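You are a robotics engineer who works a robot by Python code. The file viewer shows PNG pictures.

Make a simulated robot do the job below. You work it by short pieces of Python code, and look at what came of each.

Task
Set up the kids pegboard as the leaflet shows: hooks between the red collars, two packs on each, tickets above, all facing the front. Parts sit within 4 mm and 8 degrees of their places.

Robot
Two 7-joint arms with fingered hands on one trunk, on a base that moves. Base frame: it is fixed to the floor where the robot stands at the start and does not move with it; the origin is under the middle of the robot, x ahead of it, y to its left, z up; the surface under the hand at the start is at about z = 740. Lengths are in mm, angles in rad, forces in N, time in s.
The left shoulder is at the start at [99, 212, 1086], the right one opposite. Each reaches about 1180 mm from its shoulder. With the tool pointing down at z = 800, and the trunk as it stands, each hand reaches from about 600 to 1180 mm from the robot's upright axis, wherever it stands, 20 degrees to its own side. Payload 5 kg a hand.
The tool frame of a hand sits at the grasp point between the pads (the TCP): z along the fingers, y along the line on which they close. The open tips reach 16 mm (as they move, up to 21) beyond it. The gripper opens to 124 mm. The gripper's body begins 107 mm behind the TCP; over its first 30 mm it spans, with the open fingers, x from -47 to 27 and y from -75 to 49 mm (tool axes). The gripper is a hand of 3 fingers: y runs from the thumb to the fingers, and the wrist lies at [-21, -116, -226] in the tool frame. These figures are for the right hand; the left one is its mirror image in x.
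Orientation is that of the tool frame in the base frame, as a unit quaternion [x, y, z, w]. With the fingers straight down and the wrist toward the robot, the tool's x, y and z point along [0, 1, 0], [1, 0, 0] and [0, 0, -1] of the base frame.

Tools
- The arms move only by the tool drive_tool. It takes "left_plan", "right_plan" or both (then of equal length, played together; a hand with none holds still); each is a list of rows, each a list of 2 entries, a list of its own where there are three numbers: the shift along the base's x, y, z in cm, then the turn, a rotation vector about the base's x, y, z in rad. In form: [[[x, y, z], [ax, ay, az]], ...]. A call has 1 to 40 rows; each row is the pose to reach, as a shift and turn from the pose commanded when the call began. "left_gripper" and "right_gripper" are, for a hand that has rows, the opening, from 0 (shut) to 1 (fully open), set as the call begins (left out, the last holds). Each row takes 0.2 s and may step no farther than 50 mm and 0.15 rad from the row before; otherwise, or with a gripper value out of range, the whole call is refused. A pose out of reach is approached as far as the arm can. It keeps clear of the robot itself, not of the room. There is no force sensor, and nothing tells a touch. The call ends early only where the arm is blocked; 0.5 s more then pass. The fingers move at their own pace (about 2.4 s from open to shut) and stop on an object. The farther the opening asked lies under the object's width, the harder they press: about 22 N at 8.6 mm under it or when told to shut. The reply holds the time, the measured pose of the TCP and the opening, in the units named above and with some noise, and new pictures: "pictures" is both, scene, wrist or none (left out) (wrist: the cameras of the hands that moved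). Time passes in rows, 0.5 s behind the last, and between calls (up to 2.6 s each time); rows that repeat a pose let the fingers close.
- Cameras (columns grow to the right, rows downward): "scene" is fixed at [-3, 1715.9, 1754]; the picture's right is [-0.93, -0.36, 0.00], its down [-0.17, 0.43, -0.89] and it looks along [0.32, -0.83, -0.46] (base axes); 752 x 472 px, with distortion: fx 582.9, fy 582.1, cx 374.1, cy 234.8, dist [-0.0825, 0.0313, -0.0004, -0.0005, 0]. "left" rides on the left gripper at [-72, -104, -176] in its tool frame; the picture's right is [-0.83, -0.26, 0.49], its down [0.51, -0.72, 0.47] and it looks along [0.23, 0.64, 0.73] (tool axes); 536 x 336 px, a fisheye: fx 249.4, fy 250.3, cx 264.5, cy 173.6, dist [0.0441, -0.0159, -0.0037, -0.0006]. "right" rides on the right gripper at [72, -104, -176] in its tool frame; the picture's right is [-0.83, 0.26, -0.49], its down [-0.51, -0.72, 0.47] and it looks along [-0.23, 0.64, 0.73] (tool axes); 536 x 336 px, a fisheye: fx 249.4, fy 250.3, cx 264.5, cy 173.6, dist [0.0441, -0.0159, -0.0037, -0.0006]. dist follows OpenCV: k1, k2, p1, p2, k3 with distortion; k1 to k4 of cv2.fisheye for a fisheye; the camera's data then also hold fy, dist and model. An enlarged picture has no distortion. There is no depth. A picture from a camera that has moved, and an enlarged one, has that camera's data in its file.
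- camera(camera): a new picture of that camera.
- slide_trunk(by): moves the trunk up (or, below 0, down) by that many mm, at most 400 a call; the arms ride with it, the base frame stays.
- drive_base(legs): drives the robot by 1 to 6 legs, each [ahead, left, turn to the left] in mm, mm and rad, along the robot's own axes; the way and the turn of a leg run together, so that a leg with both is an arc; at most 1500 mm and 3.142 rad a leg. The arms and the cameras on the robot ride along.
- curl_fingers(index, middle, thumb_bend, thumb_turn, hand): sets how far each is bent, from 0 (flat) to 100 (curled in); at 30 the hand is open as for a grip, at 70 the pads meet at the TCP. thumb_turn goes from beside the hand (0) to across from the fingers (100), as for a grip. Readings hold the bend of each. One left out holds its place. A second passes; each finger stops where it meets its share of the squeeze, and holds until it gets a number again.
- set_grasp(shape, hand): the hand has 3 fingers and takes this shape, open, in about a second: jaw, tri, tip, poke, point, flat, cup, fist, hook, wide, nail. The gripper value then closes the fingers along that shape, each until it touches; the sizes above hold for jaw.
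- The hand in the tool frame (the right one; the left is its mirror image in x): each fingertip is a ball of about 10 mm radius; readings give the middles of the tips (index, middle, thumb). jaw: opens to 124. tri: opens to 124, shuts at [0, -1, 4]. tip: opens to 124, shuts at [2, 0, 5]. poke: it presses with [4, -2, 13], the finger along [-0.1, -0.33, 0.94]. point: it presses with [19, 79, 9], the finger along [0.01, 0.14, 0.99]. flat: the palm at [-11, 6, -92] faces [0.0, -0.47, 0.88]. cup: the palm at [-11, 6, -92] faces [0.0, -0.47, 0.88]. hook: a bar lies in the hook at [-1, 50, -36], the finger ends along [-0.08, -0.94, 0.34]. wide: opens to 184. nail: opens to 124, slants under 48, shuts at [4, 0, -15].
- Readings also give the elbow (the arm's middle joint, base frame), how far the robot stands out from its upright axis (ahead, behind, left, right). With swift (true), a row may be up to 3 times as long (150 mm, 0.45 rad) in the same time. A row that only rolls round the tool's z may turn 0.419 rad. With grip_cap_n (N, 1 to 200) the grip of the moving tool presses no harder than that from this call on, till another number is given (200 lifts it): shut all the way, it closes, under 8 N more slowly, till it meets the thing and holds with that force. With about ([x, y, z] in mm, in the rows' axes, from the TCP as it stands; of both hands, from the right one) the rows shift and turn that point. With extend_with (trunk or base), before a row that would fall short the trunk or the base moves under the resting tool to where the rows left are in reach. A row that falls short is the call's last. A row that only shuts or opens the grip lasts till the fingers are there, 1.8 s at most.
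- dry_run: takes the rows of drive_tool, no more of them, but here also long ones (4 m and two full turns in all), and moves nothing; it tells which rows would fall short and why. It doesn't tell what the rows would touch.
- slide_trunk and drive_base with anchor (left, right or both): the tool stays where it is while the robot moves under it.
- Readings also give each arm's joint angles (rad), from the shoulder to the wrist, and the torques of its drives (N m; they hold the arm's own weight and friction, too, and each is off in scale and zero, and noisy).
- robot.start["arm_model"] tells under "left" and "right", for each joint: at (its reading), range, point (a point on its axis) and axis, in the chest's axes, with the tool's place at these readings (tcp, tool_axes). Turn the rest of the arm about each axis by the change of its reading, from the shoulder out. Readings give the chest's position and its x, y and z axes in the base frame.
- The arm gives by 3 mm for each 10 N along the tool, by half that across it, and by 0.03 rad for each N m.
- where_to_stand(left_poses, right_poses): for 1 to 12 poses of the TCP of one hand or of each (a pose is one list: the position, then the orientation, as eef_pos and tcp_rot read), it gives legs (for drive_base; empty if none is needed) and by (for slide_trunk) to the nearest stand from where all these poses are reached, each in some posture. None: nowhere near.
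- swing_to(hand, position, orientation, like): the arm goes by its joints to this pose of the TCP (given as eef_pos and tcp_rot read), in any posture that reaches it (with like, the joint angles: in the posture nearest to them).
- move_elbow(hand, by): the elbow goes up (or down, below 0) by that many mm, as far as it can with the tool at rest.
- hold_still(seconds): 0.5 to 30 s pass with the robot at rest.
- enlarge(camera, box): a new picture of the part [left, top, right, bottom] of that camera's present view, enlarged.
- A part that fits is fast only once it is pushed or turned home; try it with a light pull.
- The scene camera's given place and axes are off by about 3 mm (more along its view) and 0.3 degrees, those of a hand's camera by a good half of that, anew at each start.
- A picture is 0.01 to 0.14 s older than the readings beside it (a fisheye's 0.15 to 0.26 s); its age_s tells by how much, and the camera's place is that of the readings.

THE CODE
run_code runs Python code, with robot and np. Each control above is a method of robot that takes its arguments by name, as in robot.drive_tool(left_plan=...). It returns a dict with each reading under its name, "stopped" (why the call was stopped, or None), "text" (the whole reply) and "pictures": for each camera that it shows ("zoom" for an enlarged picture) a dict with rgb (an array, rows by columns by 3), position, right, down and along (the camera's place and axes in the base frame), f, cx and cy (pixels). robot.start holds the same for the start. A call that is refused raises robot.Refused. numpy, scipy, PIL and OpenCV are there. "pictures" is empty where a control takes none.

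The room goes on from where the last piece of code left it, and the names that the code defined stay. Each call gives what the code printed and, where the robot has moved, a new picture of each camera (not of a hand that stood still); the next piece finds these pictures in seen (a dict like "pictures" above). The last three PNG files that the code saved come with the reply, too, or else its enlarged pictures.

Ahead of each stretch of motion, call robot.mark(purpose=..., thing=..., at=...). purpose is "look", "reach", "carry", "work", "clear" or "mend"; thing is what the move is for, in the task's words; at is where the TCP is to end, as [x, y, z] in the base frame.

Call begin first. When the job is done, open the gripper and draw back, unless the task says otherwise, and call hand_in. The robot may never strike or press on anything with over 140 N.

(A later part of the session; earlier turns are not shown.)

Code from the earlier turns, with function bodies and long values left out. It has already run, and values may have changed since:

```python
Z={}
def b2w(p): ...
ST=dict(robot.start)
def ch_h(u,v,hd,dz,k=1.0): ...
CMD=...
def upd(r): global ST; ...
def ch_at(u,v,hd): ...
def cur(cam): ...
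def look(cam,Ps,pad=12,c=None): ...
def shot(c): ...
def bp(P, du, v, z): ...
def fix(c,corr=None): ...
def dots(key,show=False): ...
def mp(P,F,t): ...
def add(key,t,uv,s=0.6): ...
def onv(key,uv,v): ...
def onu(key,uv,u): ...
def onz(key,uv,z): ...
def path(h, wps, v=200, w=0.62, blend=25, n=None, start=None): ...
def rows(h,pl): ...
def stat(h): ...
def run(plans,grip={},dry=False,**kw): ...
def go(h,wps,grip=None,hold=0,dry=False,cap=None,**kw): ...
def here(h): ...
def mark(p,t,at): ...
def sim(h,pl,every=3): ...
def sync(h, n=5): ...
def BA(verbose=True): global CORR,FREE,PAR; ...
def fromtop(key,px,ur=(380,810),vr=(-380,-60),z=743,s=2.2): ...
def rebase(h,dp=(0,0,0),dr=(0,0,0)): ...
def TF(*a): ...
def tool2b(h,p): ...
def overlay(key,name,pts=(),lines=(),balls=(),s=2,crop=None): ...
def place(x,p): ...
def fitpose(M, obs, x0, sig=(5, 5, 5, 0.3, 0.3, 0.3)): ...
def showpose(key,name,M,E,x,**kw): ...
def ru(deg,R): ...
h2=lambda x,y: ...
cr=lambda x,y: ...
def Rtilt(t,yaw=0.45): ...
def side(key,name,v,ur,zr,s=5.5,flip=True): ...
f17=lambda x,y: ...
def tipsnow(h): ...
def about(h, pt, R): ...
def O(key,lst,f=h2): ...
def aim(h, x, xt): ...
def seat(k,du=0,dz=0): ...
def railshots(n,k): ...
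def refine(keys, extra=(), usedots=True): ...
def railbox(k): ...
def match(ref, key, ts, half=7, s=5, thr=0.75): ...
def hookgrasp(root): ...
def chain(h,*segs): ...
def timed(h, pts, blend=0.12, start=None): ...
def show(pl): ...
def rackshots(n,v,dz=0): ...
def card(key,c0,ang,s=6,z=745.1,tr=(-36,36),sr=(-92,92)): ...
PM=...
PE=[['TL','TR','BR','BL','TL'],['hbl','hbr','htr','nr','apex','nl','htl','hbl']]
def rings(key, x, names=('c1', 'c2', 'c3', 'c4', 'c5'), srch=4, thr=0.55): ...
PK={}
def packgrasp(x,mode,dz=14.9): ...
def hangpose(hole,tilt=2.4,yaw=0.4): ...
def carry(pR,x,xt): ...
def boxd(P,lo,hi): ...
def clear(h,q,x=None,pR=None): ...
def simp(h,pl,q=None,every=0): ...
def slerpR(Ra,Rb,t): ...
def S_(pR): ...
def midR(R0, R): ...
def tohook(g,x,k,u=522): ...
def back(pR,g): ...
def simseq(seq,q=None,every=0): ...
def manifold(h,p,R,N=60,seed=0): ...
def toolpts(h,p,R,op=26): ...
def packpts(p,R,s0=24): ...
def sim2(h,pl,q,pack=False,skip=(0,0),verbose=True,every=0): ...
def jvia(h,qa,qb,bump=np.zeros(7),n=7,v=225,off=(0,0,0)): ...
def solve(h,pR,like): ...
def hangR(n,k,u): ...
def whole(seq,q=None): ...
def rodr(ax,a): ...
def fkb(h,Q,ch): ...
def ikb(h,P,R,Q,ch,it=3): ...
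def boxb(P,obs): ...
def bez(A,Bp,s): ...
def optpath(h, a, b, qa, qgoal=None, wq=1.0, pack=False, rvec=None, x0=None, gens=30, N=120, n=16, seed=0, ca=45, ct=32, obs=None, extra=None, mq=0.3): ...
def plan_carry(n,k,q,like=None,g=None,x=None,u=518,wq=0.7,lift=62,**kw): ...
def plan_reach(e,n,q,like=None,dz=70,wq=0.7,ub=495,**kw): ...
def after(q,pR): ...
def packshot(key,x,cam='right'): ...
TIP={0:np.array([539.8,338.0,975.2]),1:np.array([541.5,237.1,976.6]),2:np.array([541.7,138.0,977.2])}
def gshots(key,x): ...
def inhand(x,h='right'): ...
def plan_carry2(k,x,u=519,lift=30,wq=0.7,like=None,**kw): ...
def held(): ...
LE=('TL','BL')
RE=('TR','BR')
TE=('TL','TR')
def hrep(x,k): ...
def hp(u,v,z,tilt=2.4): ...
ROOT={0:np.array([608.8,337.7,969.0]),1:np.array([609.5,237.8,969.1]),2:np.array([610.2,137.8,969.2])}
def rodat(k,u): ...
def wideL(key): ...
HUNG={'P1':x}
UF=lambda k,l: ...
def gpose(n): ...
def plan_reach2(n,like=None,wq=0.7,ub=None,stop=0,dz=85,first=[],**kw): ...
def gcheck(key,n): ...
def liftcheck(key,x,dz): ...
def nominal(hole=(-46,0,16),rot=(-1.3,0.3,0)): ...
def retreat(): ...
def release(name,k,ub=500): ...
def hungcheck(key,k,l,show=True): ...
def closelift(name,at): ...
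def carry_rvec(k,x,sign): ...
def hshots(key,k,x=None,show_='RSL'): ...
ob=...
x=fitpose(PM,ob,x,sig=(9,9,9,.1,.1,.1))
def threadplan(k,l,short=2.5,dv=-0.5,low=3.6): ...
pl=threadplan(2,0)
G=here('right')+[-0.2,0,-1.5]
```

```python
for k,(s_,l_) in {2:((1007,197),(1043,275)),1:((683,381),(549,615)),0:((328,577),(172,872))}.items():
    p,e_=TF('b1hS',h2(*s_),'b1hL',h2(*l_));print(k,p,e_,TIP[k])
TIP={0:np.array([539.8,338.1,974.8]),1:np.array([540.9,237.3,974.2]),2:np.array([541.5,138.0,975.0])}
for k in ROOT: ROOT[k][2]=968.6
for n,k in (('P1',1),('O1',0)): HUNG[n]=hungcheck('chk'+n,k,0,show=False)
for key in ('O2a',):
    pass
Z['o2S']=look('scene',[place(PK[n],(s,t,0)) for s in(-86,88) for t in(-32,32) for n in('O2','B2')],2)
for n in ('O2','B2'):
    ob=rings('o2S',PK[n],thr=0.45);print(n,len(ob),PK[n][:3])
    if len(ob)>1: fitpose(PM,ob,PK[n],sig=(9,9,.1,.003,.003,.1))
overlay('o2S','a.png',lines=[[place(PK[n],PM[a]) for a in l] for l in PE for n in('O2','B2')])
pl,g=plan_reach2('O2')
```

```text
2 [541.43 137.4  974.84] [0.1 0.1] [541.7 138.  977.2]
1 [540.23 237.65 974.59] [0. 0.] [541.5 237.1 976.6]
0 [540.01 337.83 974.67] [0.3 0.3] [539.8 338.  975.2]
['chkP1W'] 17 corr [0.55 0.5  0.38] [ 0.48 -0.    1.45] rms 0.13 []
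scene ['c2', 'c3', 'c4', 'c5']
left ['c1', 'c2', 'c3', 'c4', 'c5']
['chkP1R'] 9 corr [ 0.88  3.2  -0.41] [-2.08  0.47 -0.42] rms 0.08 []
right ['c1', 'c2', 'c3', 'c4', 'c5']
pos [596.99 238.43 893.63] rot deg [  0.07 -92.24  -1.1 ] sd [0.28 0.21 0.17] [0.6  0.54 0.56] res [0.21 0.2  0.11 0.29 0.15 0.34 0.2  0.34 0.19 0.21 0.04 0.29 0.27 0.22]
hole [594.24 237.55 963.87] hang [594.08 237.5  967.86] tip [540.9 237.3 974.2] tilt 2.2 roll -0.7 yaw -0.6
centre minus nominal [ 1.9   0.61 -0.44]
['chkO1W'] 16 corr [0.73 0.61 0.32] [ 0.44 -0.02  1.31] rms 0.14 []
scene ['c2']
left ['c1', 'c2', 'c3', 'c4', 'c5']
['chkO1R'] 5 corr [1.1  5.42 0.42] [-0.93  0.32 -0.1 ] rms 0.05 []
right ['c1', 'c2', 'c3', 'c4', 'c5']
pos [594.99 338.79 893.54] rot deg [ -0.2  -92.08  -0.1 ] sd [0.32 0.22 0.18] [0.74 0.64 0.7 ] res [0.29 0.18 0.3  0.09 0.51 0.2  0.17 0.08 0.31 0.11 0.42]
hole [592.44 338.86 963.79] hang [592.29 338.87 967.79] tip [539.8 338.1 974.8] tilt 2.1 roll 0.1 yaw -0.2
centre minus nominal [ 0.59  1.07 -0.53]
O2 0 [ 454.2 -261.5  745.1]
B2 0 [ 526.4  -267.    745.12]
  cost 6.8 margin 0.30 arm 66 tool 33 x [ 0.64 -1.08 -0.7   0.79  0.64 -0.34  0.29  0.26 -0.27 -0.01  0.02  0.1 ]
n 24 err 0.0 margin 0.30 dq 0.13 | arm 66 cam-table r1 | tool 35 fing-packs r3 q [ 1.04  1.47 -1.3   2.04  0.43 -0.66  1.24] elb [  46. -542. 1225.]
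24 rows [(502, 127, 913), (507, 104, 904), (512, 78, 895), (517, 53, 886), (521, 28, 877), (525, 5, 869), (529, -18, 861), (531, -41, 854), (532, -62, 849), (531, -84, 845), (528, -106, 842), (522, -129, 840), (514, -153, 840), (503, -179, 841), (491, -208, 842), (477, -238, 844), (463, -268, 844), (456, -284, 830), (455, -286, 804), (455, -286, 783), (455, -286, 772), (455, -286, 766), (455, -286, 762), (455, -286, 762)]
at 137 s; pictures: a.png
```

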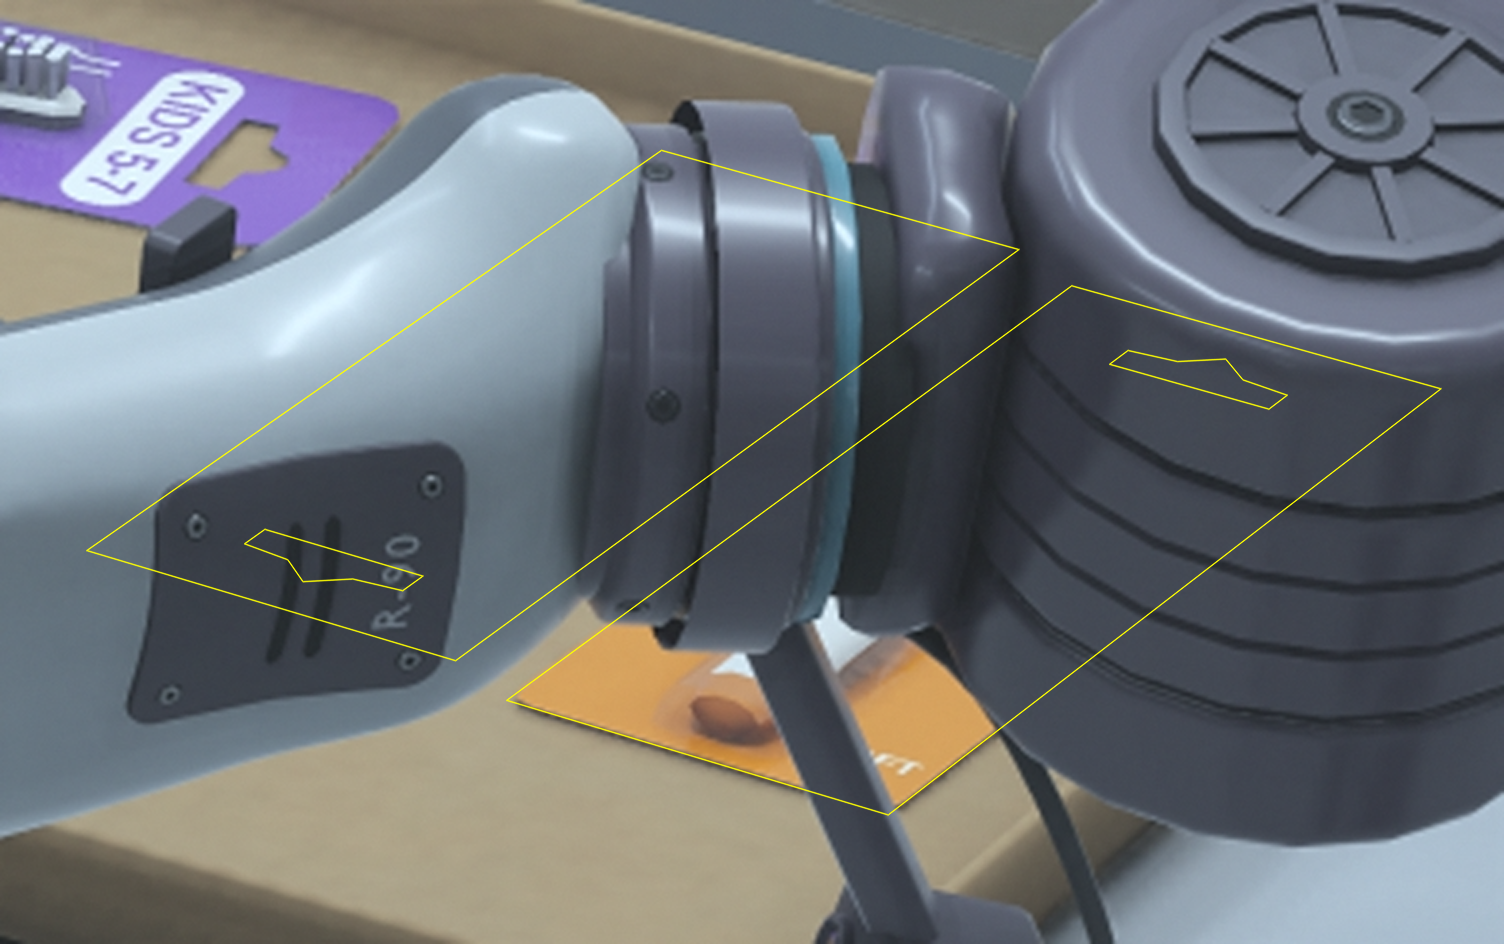

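```python
TIP={0:np.array([539.9,338.0,974.8]),1:np.array([540.6,237.5,974.4]),2:np.array([541.4,137.6,974.9])}
r=run({'right':list(pl)},dry=True)
if 'every row' in r['text']:
    mark('reach','second orange pack',g[0])
    r=run({'right':pl+[pl[-1]]})
    x=gcheck('o2b','O2')
```

```text
24 rows: every row is in reach
right fingertips at the last pose, as now bent (base frame): [[380.0, -400.0, 757.0], [374.0, -424.0, 757.0], [332.0, -396.0, 758.0]]
right t 141.7 cmd [ 454.63 -286.3   761.8 ] err [-0.13  0.78  0.1 ] rot [1.19 1.61 6.04] open 28.0 q [ 0.98  1.47 -1.24  2.03  0.44 -0.65  1.22] elb [  43. -538. 1221.]
[[ 477.47 -275.56  757.27]
 [ 477.85 -300.36  756.74]
 [ 429.59 -285.49  757.54]]
pos [ 454.79 -262.49  743.39] rot deg [ -0.01  -0.   -89.2 ] sd [1.05 0.31 1.82] [0.17 0.17 0.56] res [0.14 0.18 0.19 0.13]
tips on card (s,t,h) [[ 13.39  22.5   13.89]
 [ 38.19  22.53  13.35]
 [ 22.65 -25.52  14.15]]
at 142 s; pictures: scene, right, a.png, b.png
```

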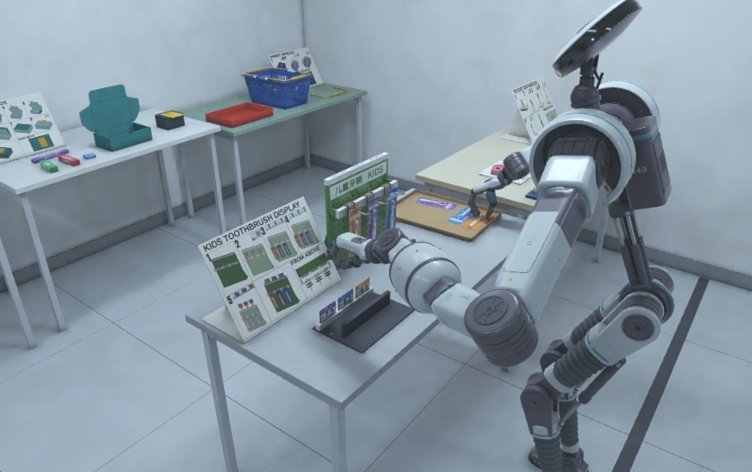

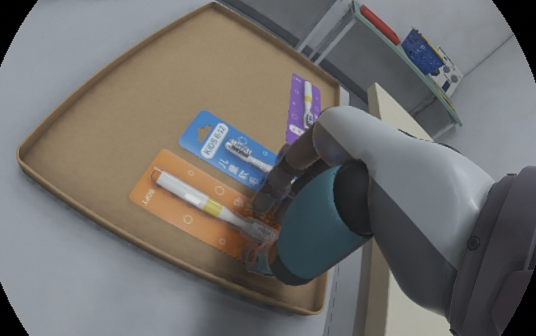

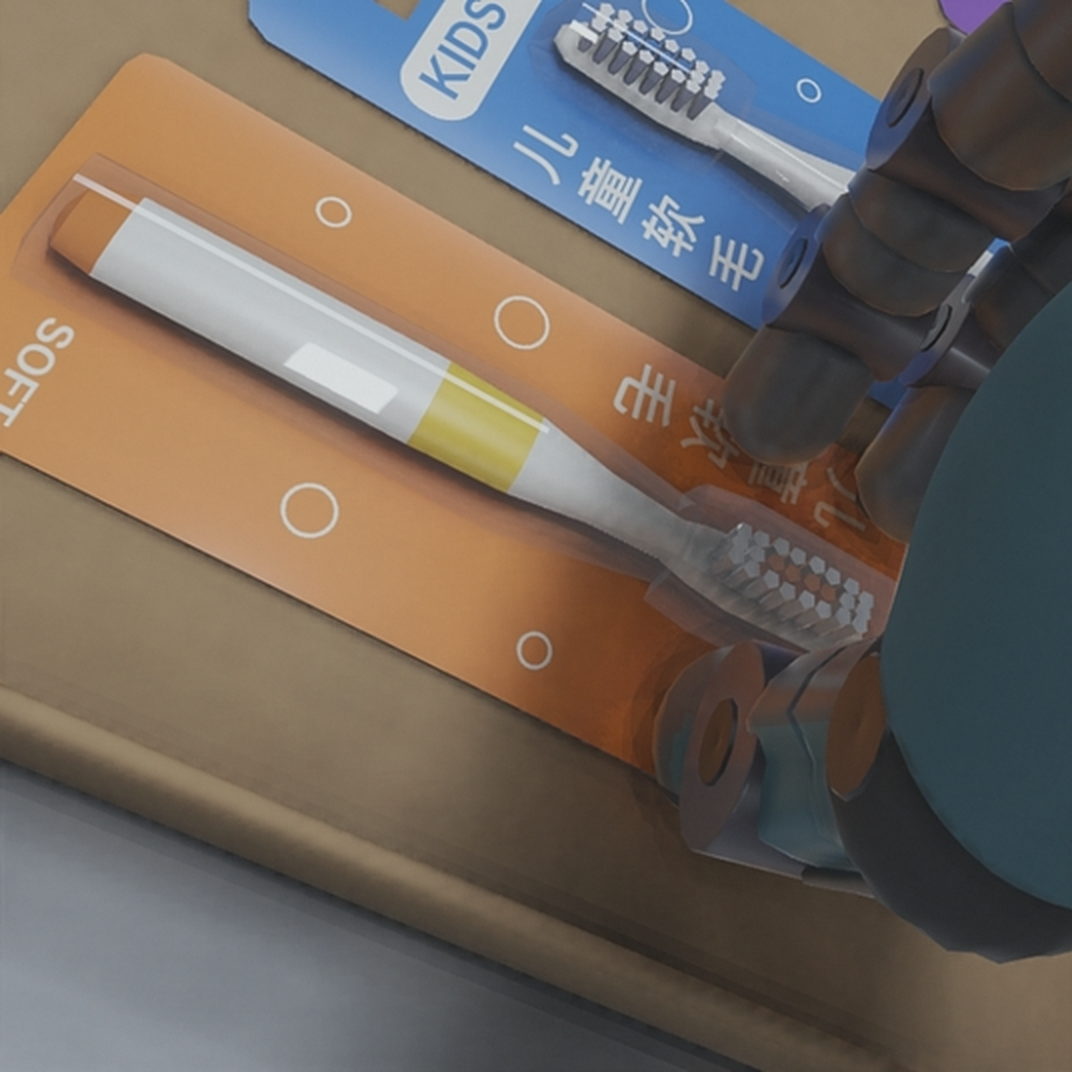

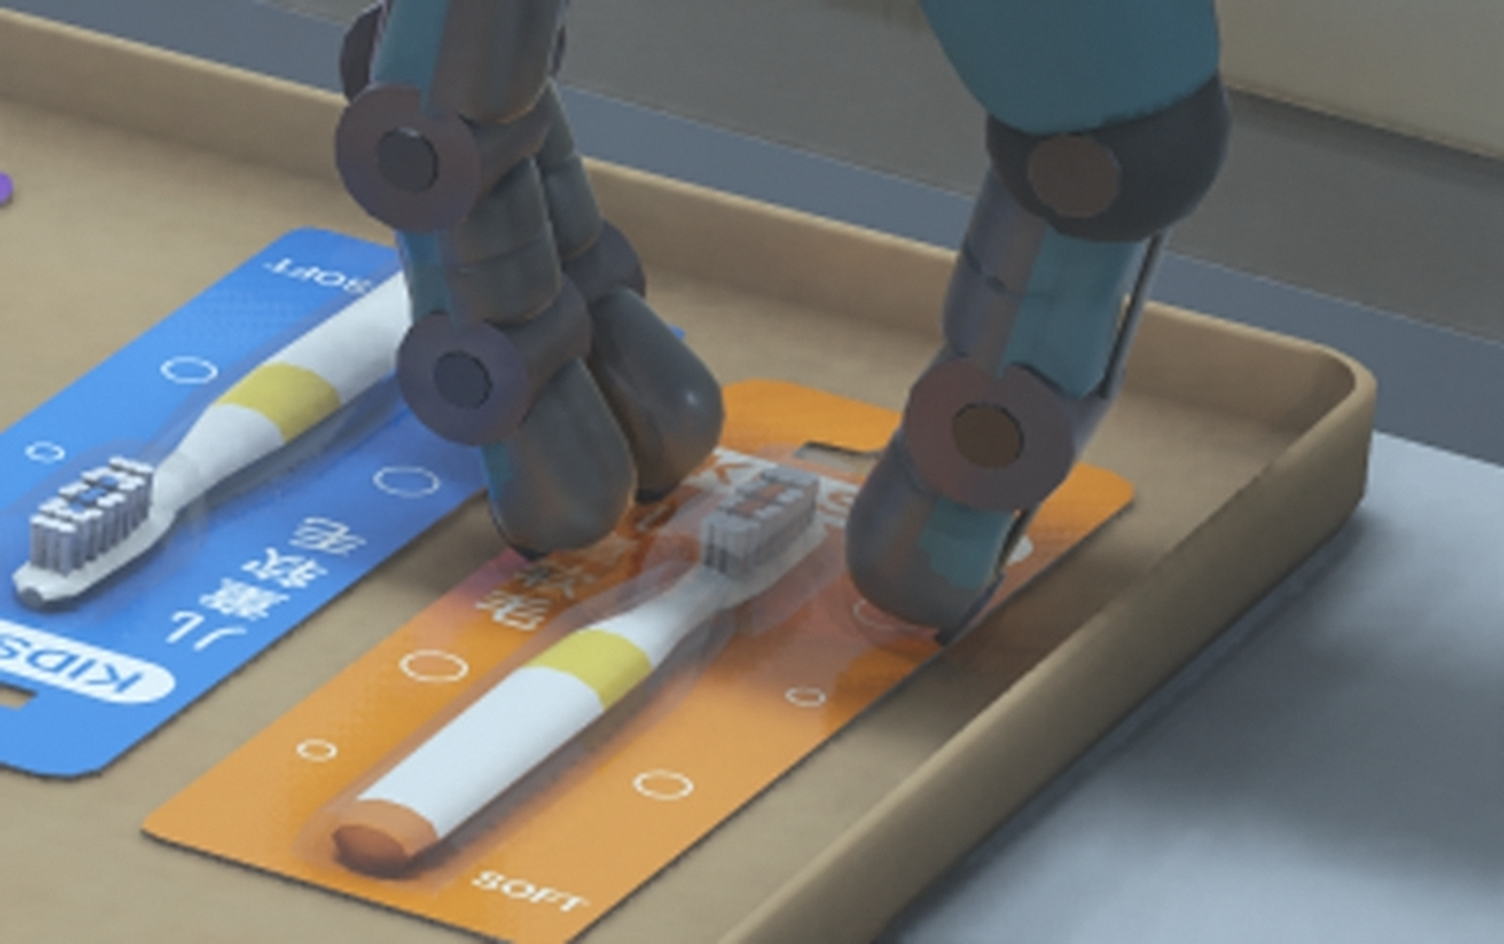

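```python
G=here('right')+[0.5,-0.4,-1.3]
r=run({'right':[(b2w(G),CMD['right'][1])]})
if closelift('second orange pack',(556,338,920)): x=liftcheck('o2d',PK['O2'],25)
```

```text
right t 142.1 cmd [ 455.13 -286.7   760.5 ] err [-0.53  1.21  1.2 ] rot [1.19 1.61 6.04] open 27.8 q [ 0.98  1.47 -1.24  2.03  0.44 -0.65  1.22] elb [  43. -538. 1221.]
right t 143.3 cmd [ 455.13 -286.7   760.5 ] err [-0.3   1.49  1.1 ] rot [1.19 1.61 6.04] open 14.4 q [ 0.98  1.47 -1.24  2.03  0.44 -0.65  1.22] elb [  43. -538. 1221.]
[[7.8, 16.0, 5.2], [-16.1, 18.0, 3.1], [-0.1, -16.9, 3.2]] [65.0, 65.0, 66.0, 100.0]
right t 144.7 cmd [ 455.13 -286.7   786.5 ] err [-0.86  0.18 -0.4 ] rot [0.   0.   6.04] open 14.3 q [ 0.99  1.5  -1.22  2.07  0.49 -0.67  1.19] elb [  35. -547. 1237.]
[[7.8, 16.0, 5.2], [-16.1, 18.0, 3.1], [-0.1, -16.9, 3.2]]
[[ 470.09 -278.34  780.9 ]
 [ 472.65 -302.19  783.  ]
 [ 437.38 -287.01  782.9 ]]
pos [ 453.39 -261.01  770.51] rot deg [ -0.81  -1.1  -88.38] sd [0.93 0.31 1.6 ] [1.56 2.13 0.7 ] res [0.08 0.14 0.19 0.1 ]
pos [ 453.7  -260.9   770.63] rot deg [ -0.85  -0.82 -88.27] sd [0.4  0.28 0.55] [0.77 1.15 0.57] res [0.21 0.32 0.36 0.44 0.48 0.4  0.28 0.25]
in hand: hole [-44.47  -0.08  14.56] rot [ 0.03 -1.07 -0.73]
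at 145 s; pictures: scene, right, a.png, b.png
```

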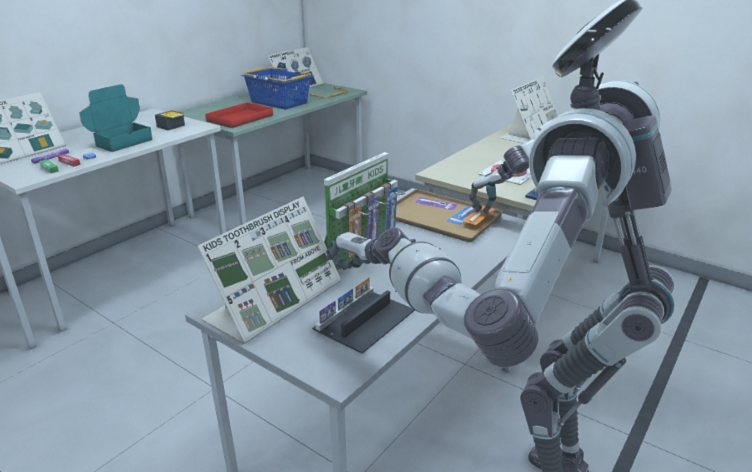

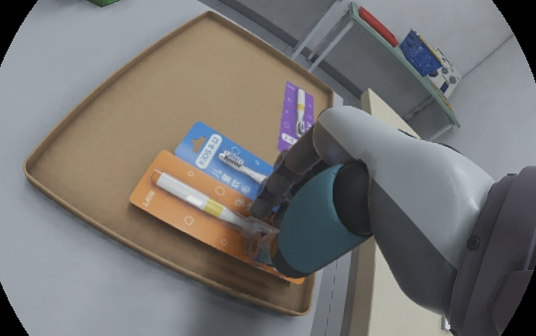

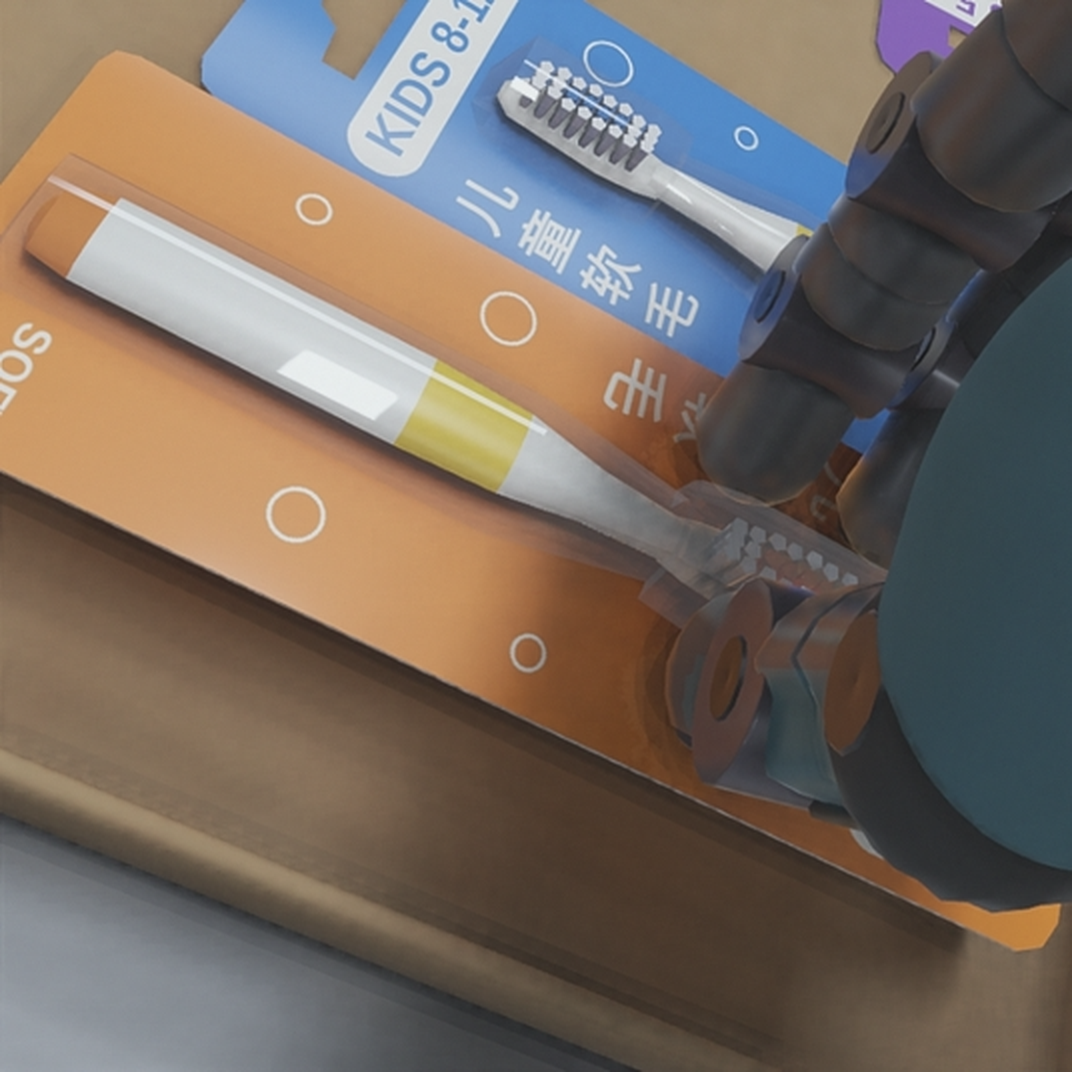

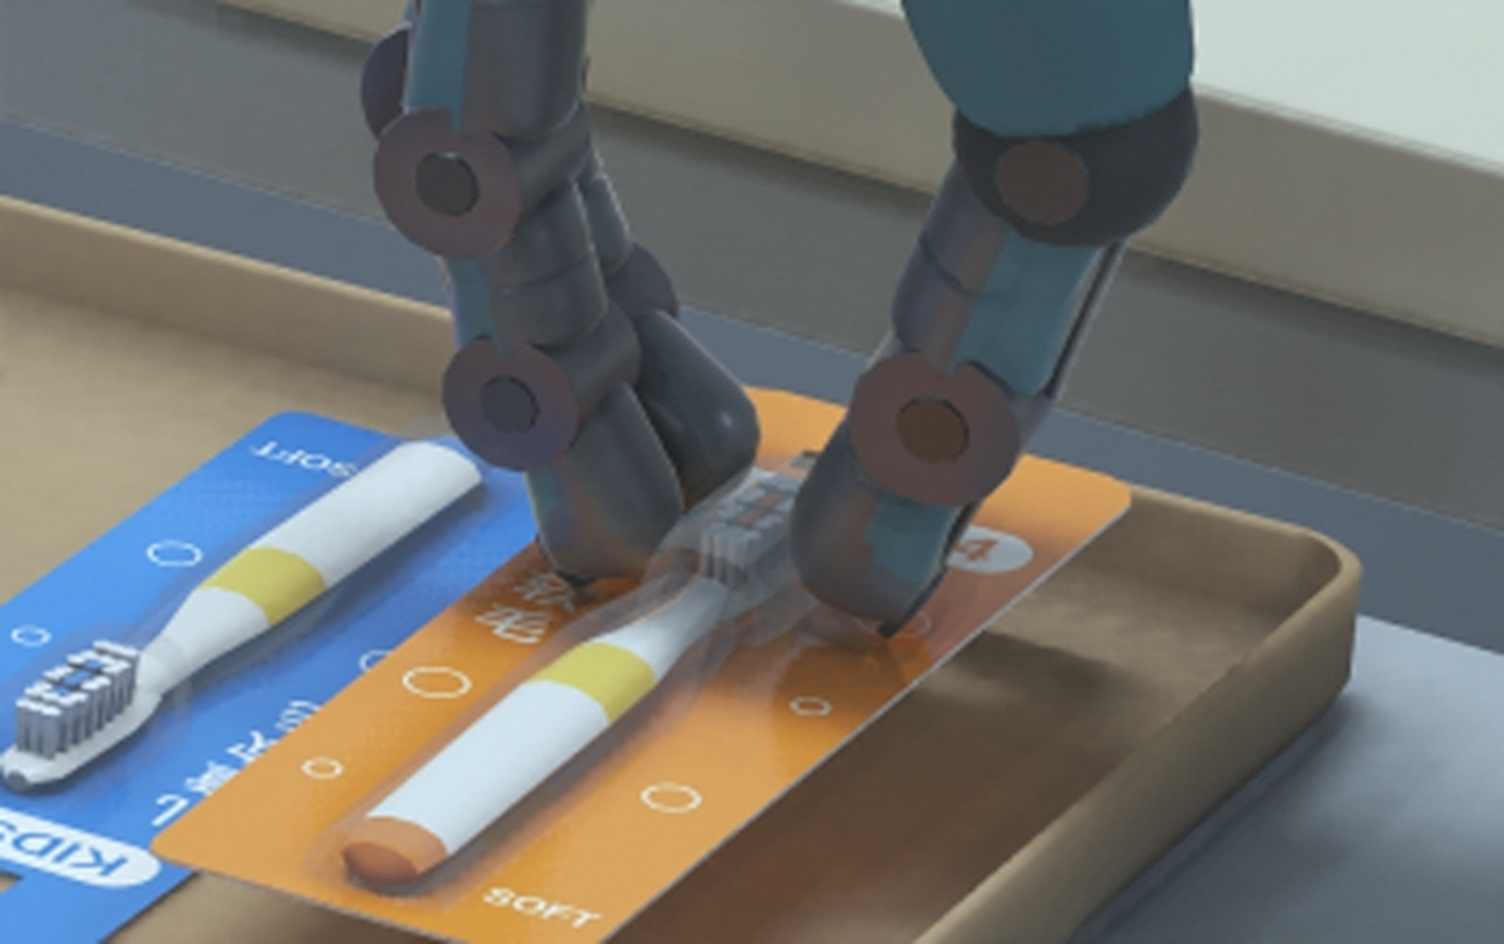

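```python
x=nominal(hole=(-44.5,0,17),rot=(-1.3,0.8,-0.8))
pl,pR=plan_carry2(0,x,u=521,lift=40)
r=run({'right':list(pl)},dry=True)
```

```text
cost 7.7 margin 0.29 arm 65 tool 32 x [ 1.97  1.26  0.13 -0.99 -0.23 -0.2  -0.29 -0.42  0.33  0.16 -0.09  0.07]
n 21 err 0.0 margin 0.29 dq 0.15 | arm 66 cam-table r15 | tool 29 pack-packs r11 q [ 1.22  0.44 -1.6   1.97 -0.85 -1.03  0.06] elb [ 290. -214.  980.]
21 rows [(455, -286, 801), (460, -277, 822), (476, -250, 831), (493, -216, 837), (508, -181, 841), (520, -145, 846), (528, -109, 851), (532, -73, 856), (531, -35, 862), (525, 3, 867), (514, 42, 873), (500, 82, 879), (485, 123, 886), (472, 165, 893), (465, 206, 902), (465, 247, 910), (473, 287, 919), (487, 321, 927), (500, 336, 929), (506, 339, 929), (507, 339, 929)]
21 rows: every row is in reach
right fingertips at the last pose, as now bent (base frame): [[591.0, 197.0, 922.0], [589.0, 199.0, 946.0], [579.0, 166.0, 930.0]]
at 145 s; pictures: scene
```

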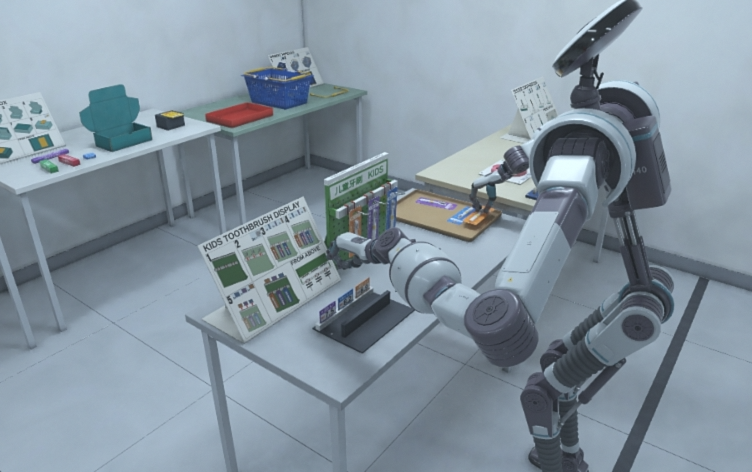

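```python
pl,pR=plan_carry2(0,x,u=521,lift=40,mq=0.17,wq=0.3)
r=run({'right':list(pl)},dry=True)
```

```text
cost 7.5 margin 0.17 arm 75 tool 32 x [ 0.47  0.54  0.14 -0.38 -0.03 -0.24 -0.16 -0.03  0.29 -0.06  0.05  0.06]
n 21 err 0.0 margin 0.17 dq 0.12 | arm 75 cam-table r16 | tool 31 pack-rods r13 q [ 1.25  0.43 -1.64  1.97 -0.84 -1.05  0.09] elb [ 299. -213.  990.]
21 rows [(455, -286, 801), (457, -278, 822), (462, -250, 833), (468, -216, 839), (472, -181, 844), (476, -145, 850), (478, -109, 855), (478, -72, 860), (478, -35, 864), (477, 3, 869), (475, 42, 874), (473, 81, 879), (472, 121, 885), (471, 161, 892), (472, 202, 899), (475, 244, 908), (480, 285, 918), (489, 321, 926), (500, 336, 929), (506, 339, 929), (507, 339, 929)]
21 rows: every row is in reach
right fingertips at the last pose, as now bent (base frame): [[591.0, 197.0, 922.0], [589.0, 199.0, 946.0], [579.0, 166.0, 930.0]]
at 145 s; pictures: scene
```

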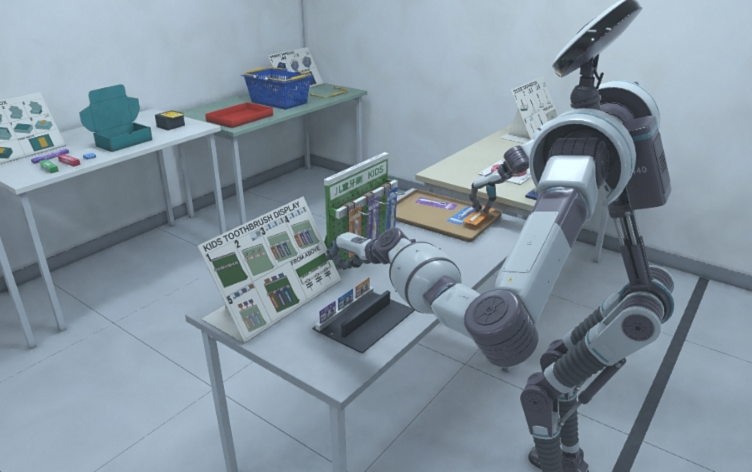

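```python
g0=(here('right'),CMD['right'][1]);x0=x.copy()
r=run({'right':pl+[pl[-1]]});print(ST['right_fingertips'])
hshots('o2e',0)
```

```text
right t 149.1 cmd [506.51 338.9  929.43] err [-0.45 -0.15 -0.93] rot [-1.43  3.39  1.69] open 14.6 q [ 1.31  0.43 -1.7   1.98 -0.82 -1.09  0.12] elb [ 315. -210. 1006.]
[[8.7, 16.4, 4.1], [-16.1, 18.0, 3.1], [-0.1, -16.9, 3.2]]
['o2eW'] 5 corr [ 1.44  1.02 -0.37] [ 0.84 -0.22  0.93] rms 0.15 []
['o2eRW'] 19 corr [ 2.36  2.69 -0.53] [-1.35  0.11 -1.21] rms 0.09 []
at 149 s; pictures: scene, right, a.png, b.png, c.png
```

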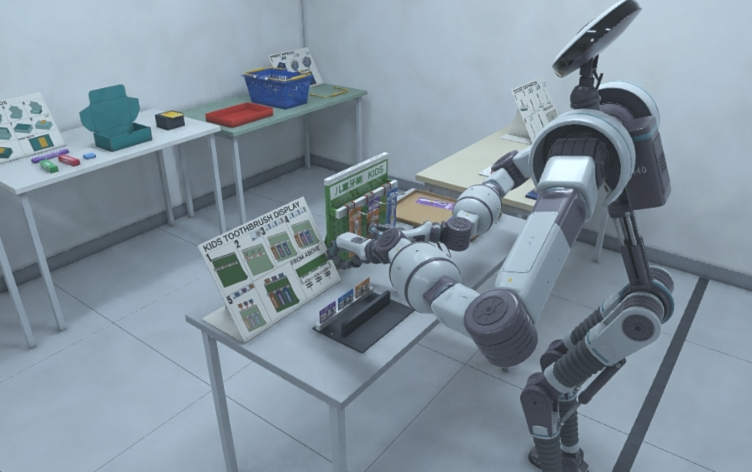

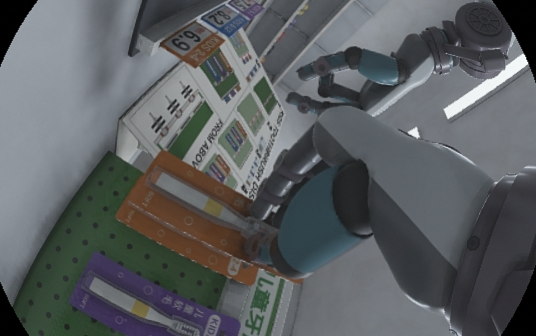

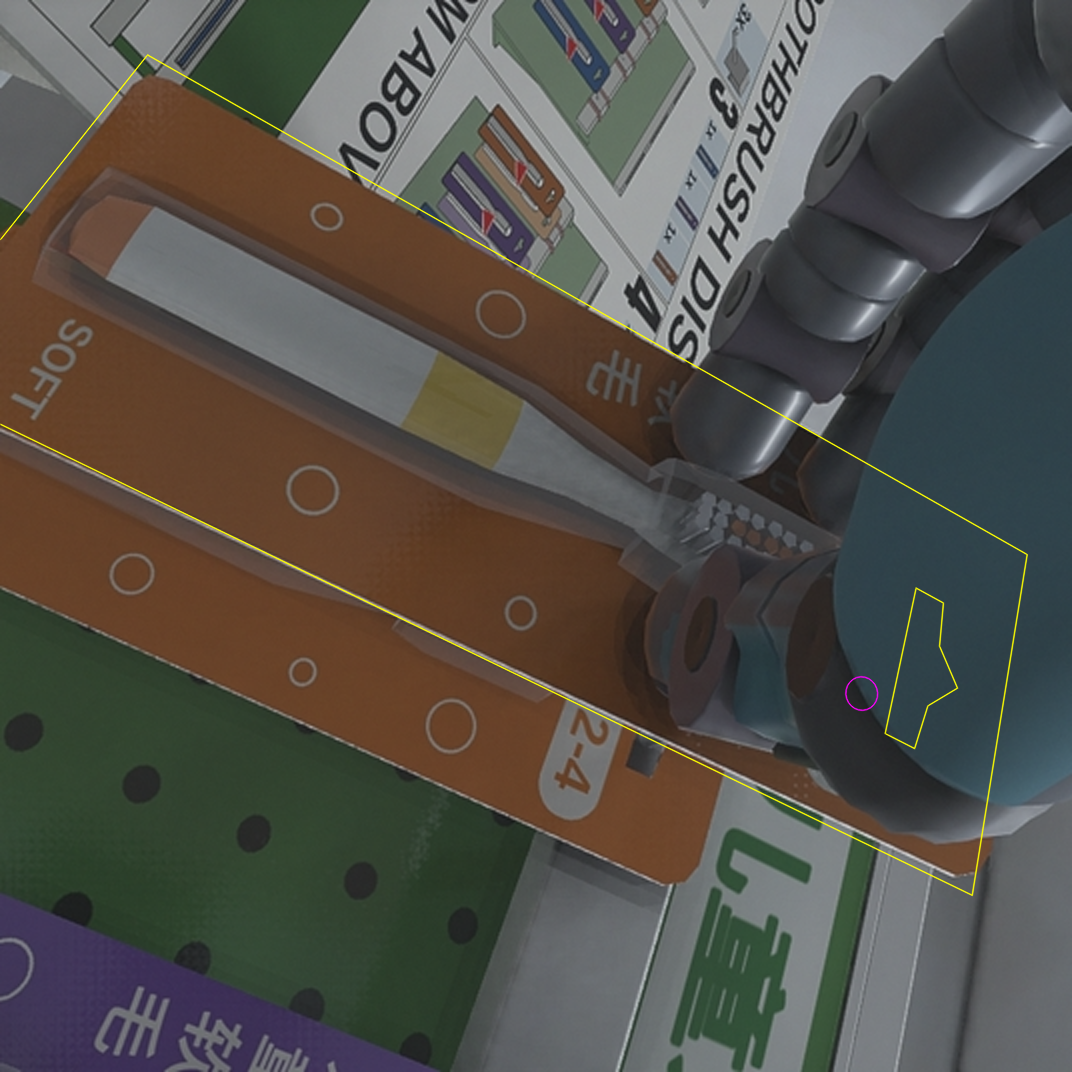

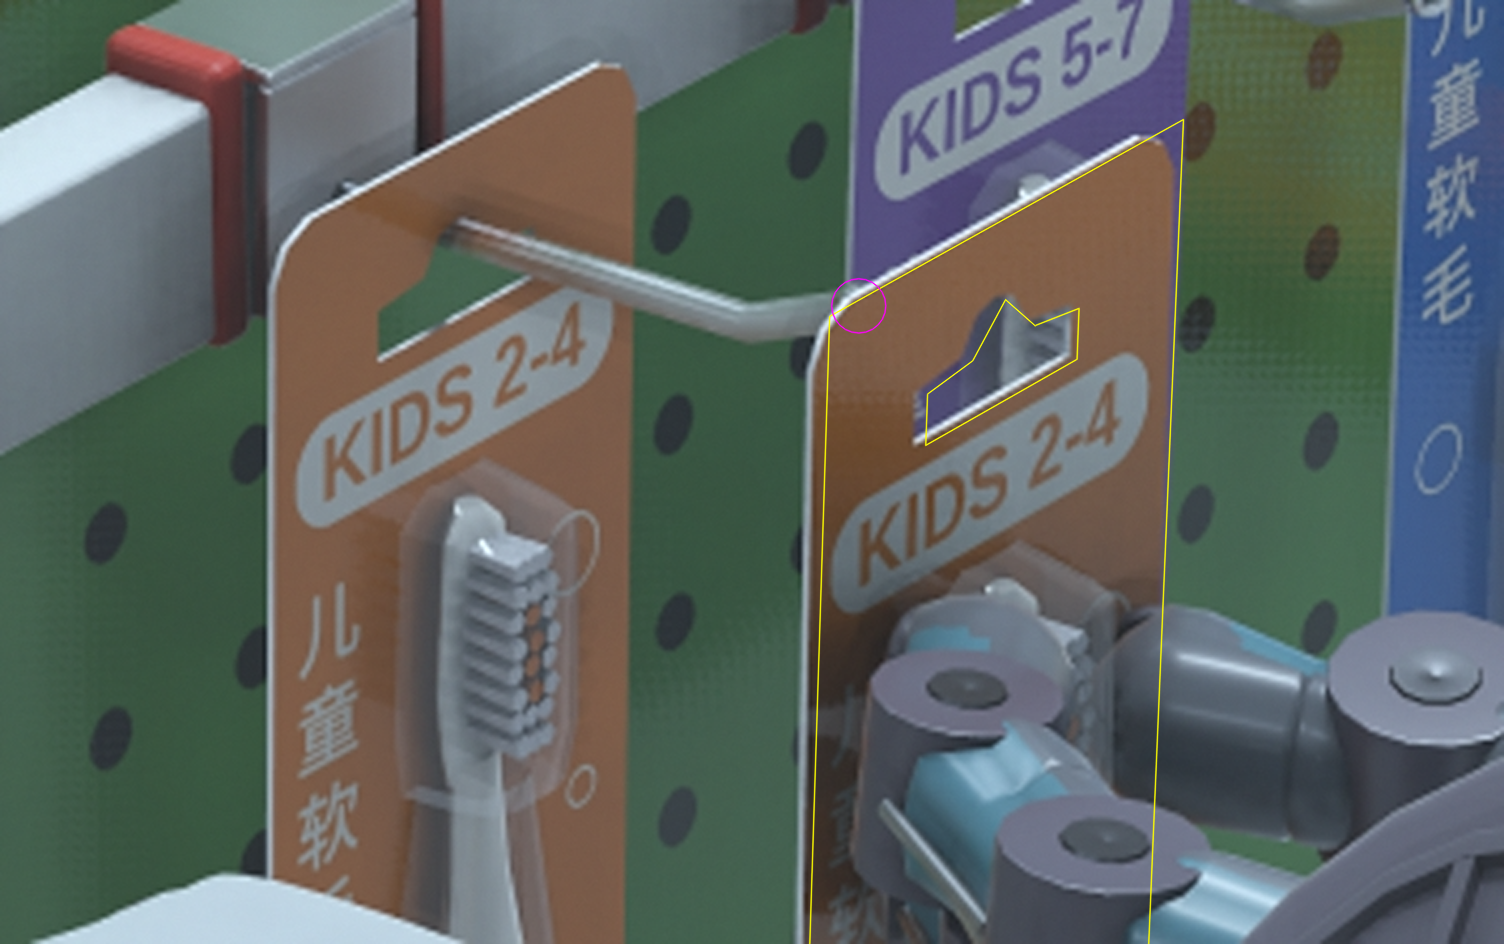

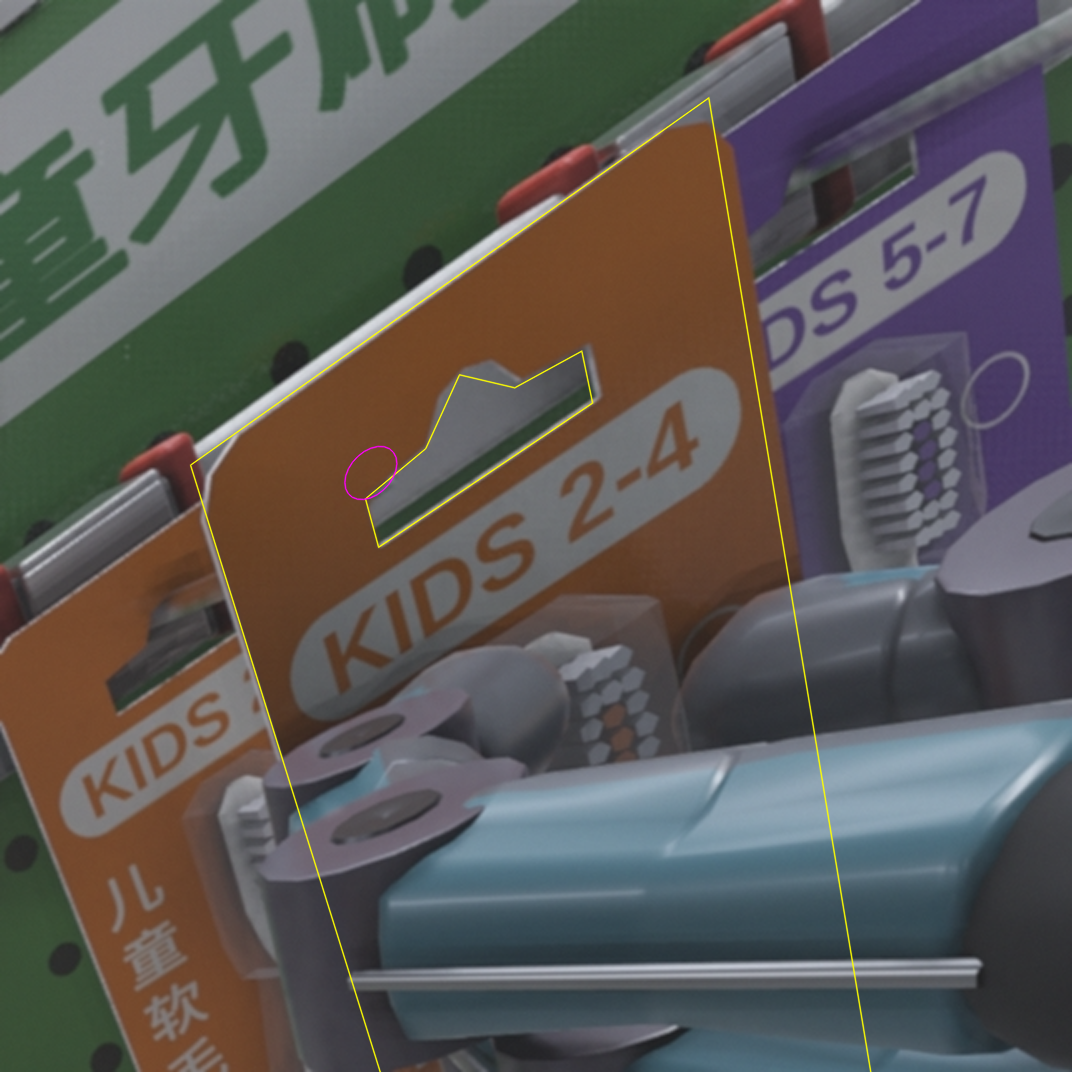

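```python
x=held()
ob=rings('o2eR',x,srch=5)+O('o2eS',[('hbl',(914,445)),('htl',(916,393)),('hbr',(1070,355)),('htr',(1071,305)),(LE,(816,380)),(LE,(803,900)),(RE,(1173,190)),(RE,(1161,580)),(TE,(880,282)),(TE,(1120,151))])+O('o2eL',[('hbl',(379,548)),('hbr',(602,398)),('htl',(365,496)),('htr',(591,344)),(LE,(211,520)),(LE,(280,750)),(RE,(737,170)),(RE,(800,570)),(TE,(270,416)),(TE,(640,151))])
x=fitpose(PM,ob,x,sig=(9,9,9,.1,.1,.1));inhand(x);hrep(x,0)
g0=(here('right'),CMD['right'][1]);x0=x.copy();pl=threadplan(0,1,short=2.3,low=4.6)
for c,n in zip('SL','ab'): showpose('o2e'+c,n+'.png',PM,PE,x,balls=[(TIP[0],2.8)])
```

```text
pos [524.02 337.55 904.5 ] rot deg [ -0.74 -91.77  -0.85] sd [0.61 0.36 0.25] [0.63 0.56 0.58] res [1.25 1.09 0.84 1.14 0.76 0.67 0.64 0.68 0.12 0.28 0.88 0.81 0.43 0.01 0.39 0.76 0.24 0.79 0.66 0.26 0.96 0.51 0.88 0.44]
in hand: hole [-44.43  -0.5   17.85] rot [ 0.11  1.42 -0.78]
hole [521.84 337.48 974.77] hang [521.72 337.48 978.77] tip [539.9 338.  974.8] tilt 1.8 roll -0.1 yaw -1.0
12 rows [(510, 339, 930), (515, 339, 930), (520, 338, 930), (525, 338, 930), (530, 338, 928), (535, 338, 926), (541, 338, 925), (549, 338, 924), (555, 338, 923), (556, 338, 921), (556, 338, 919), (556, 338, 919)]
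at 149 s; pictures: a.png, b.png
```

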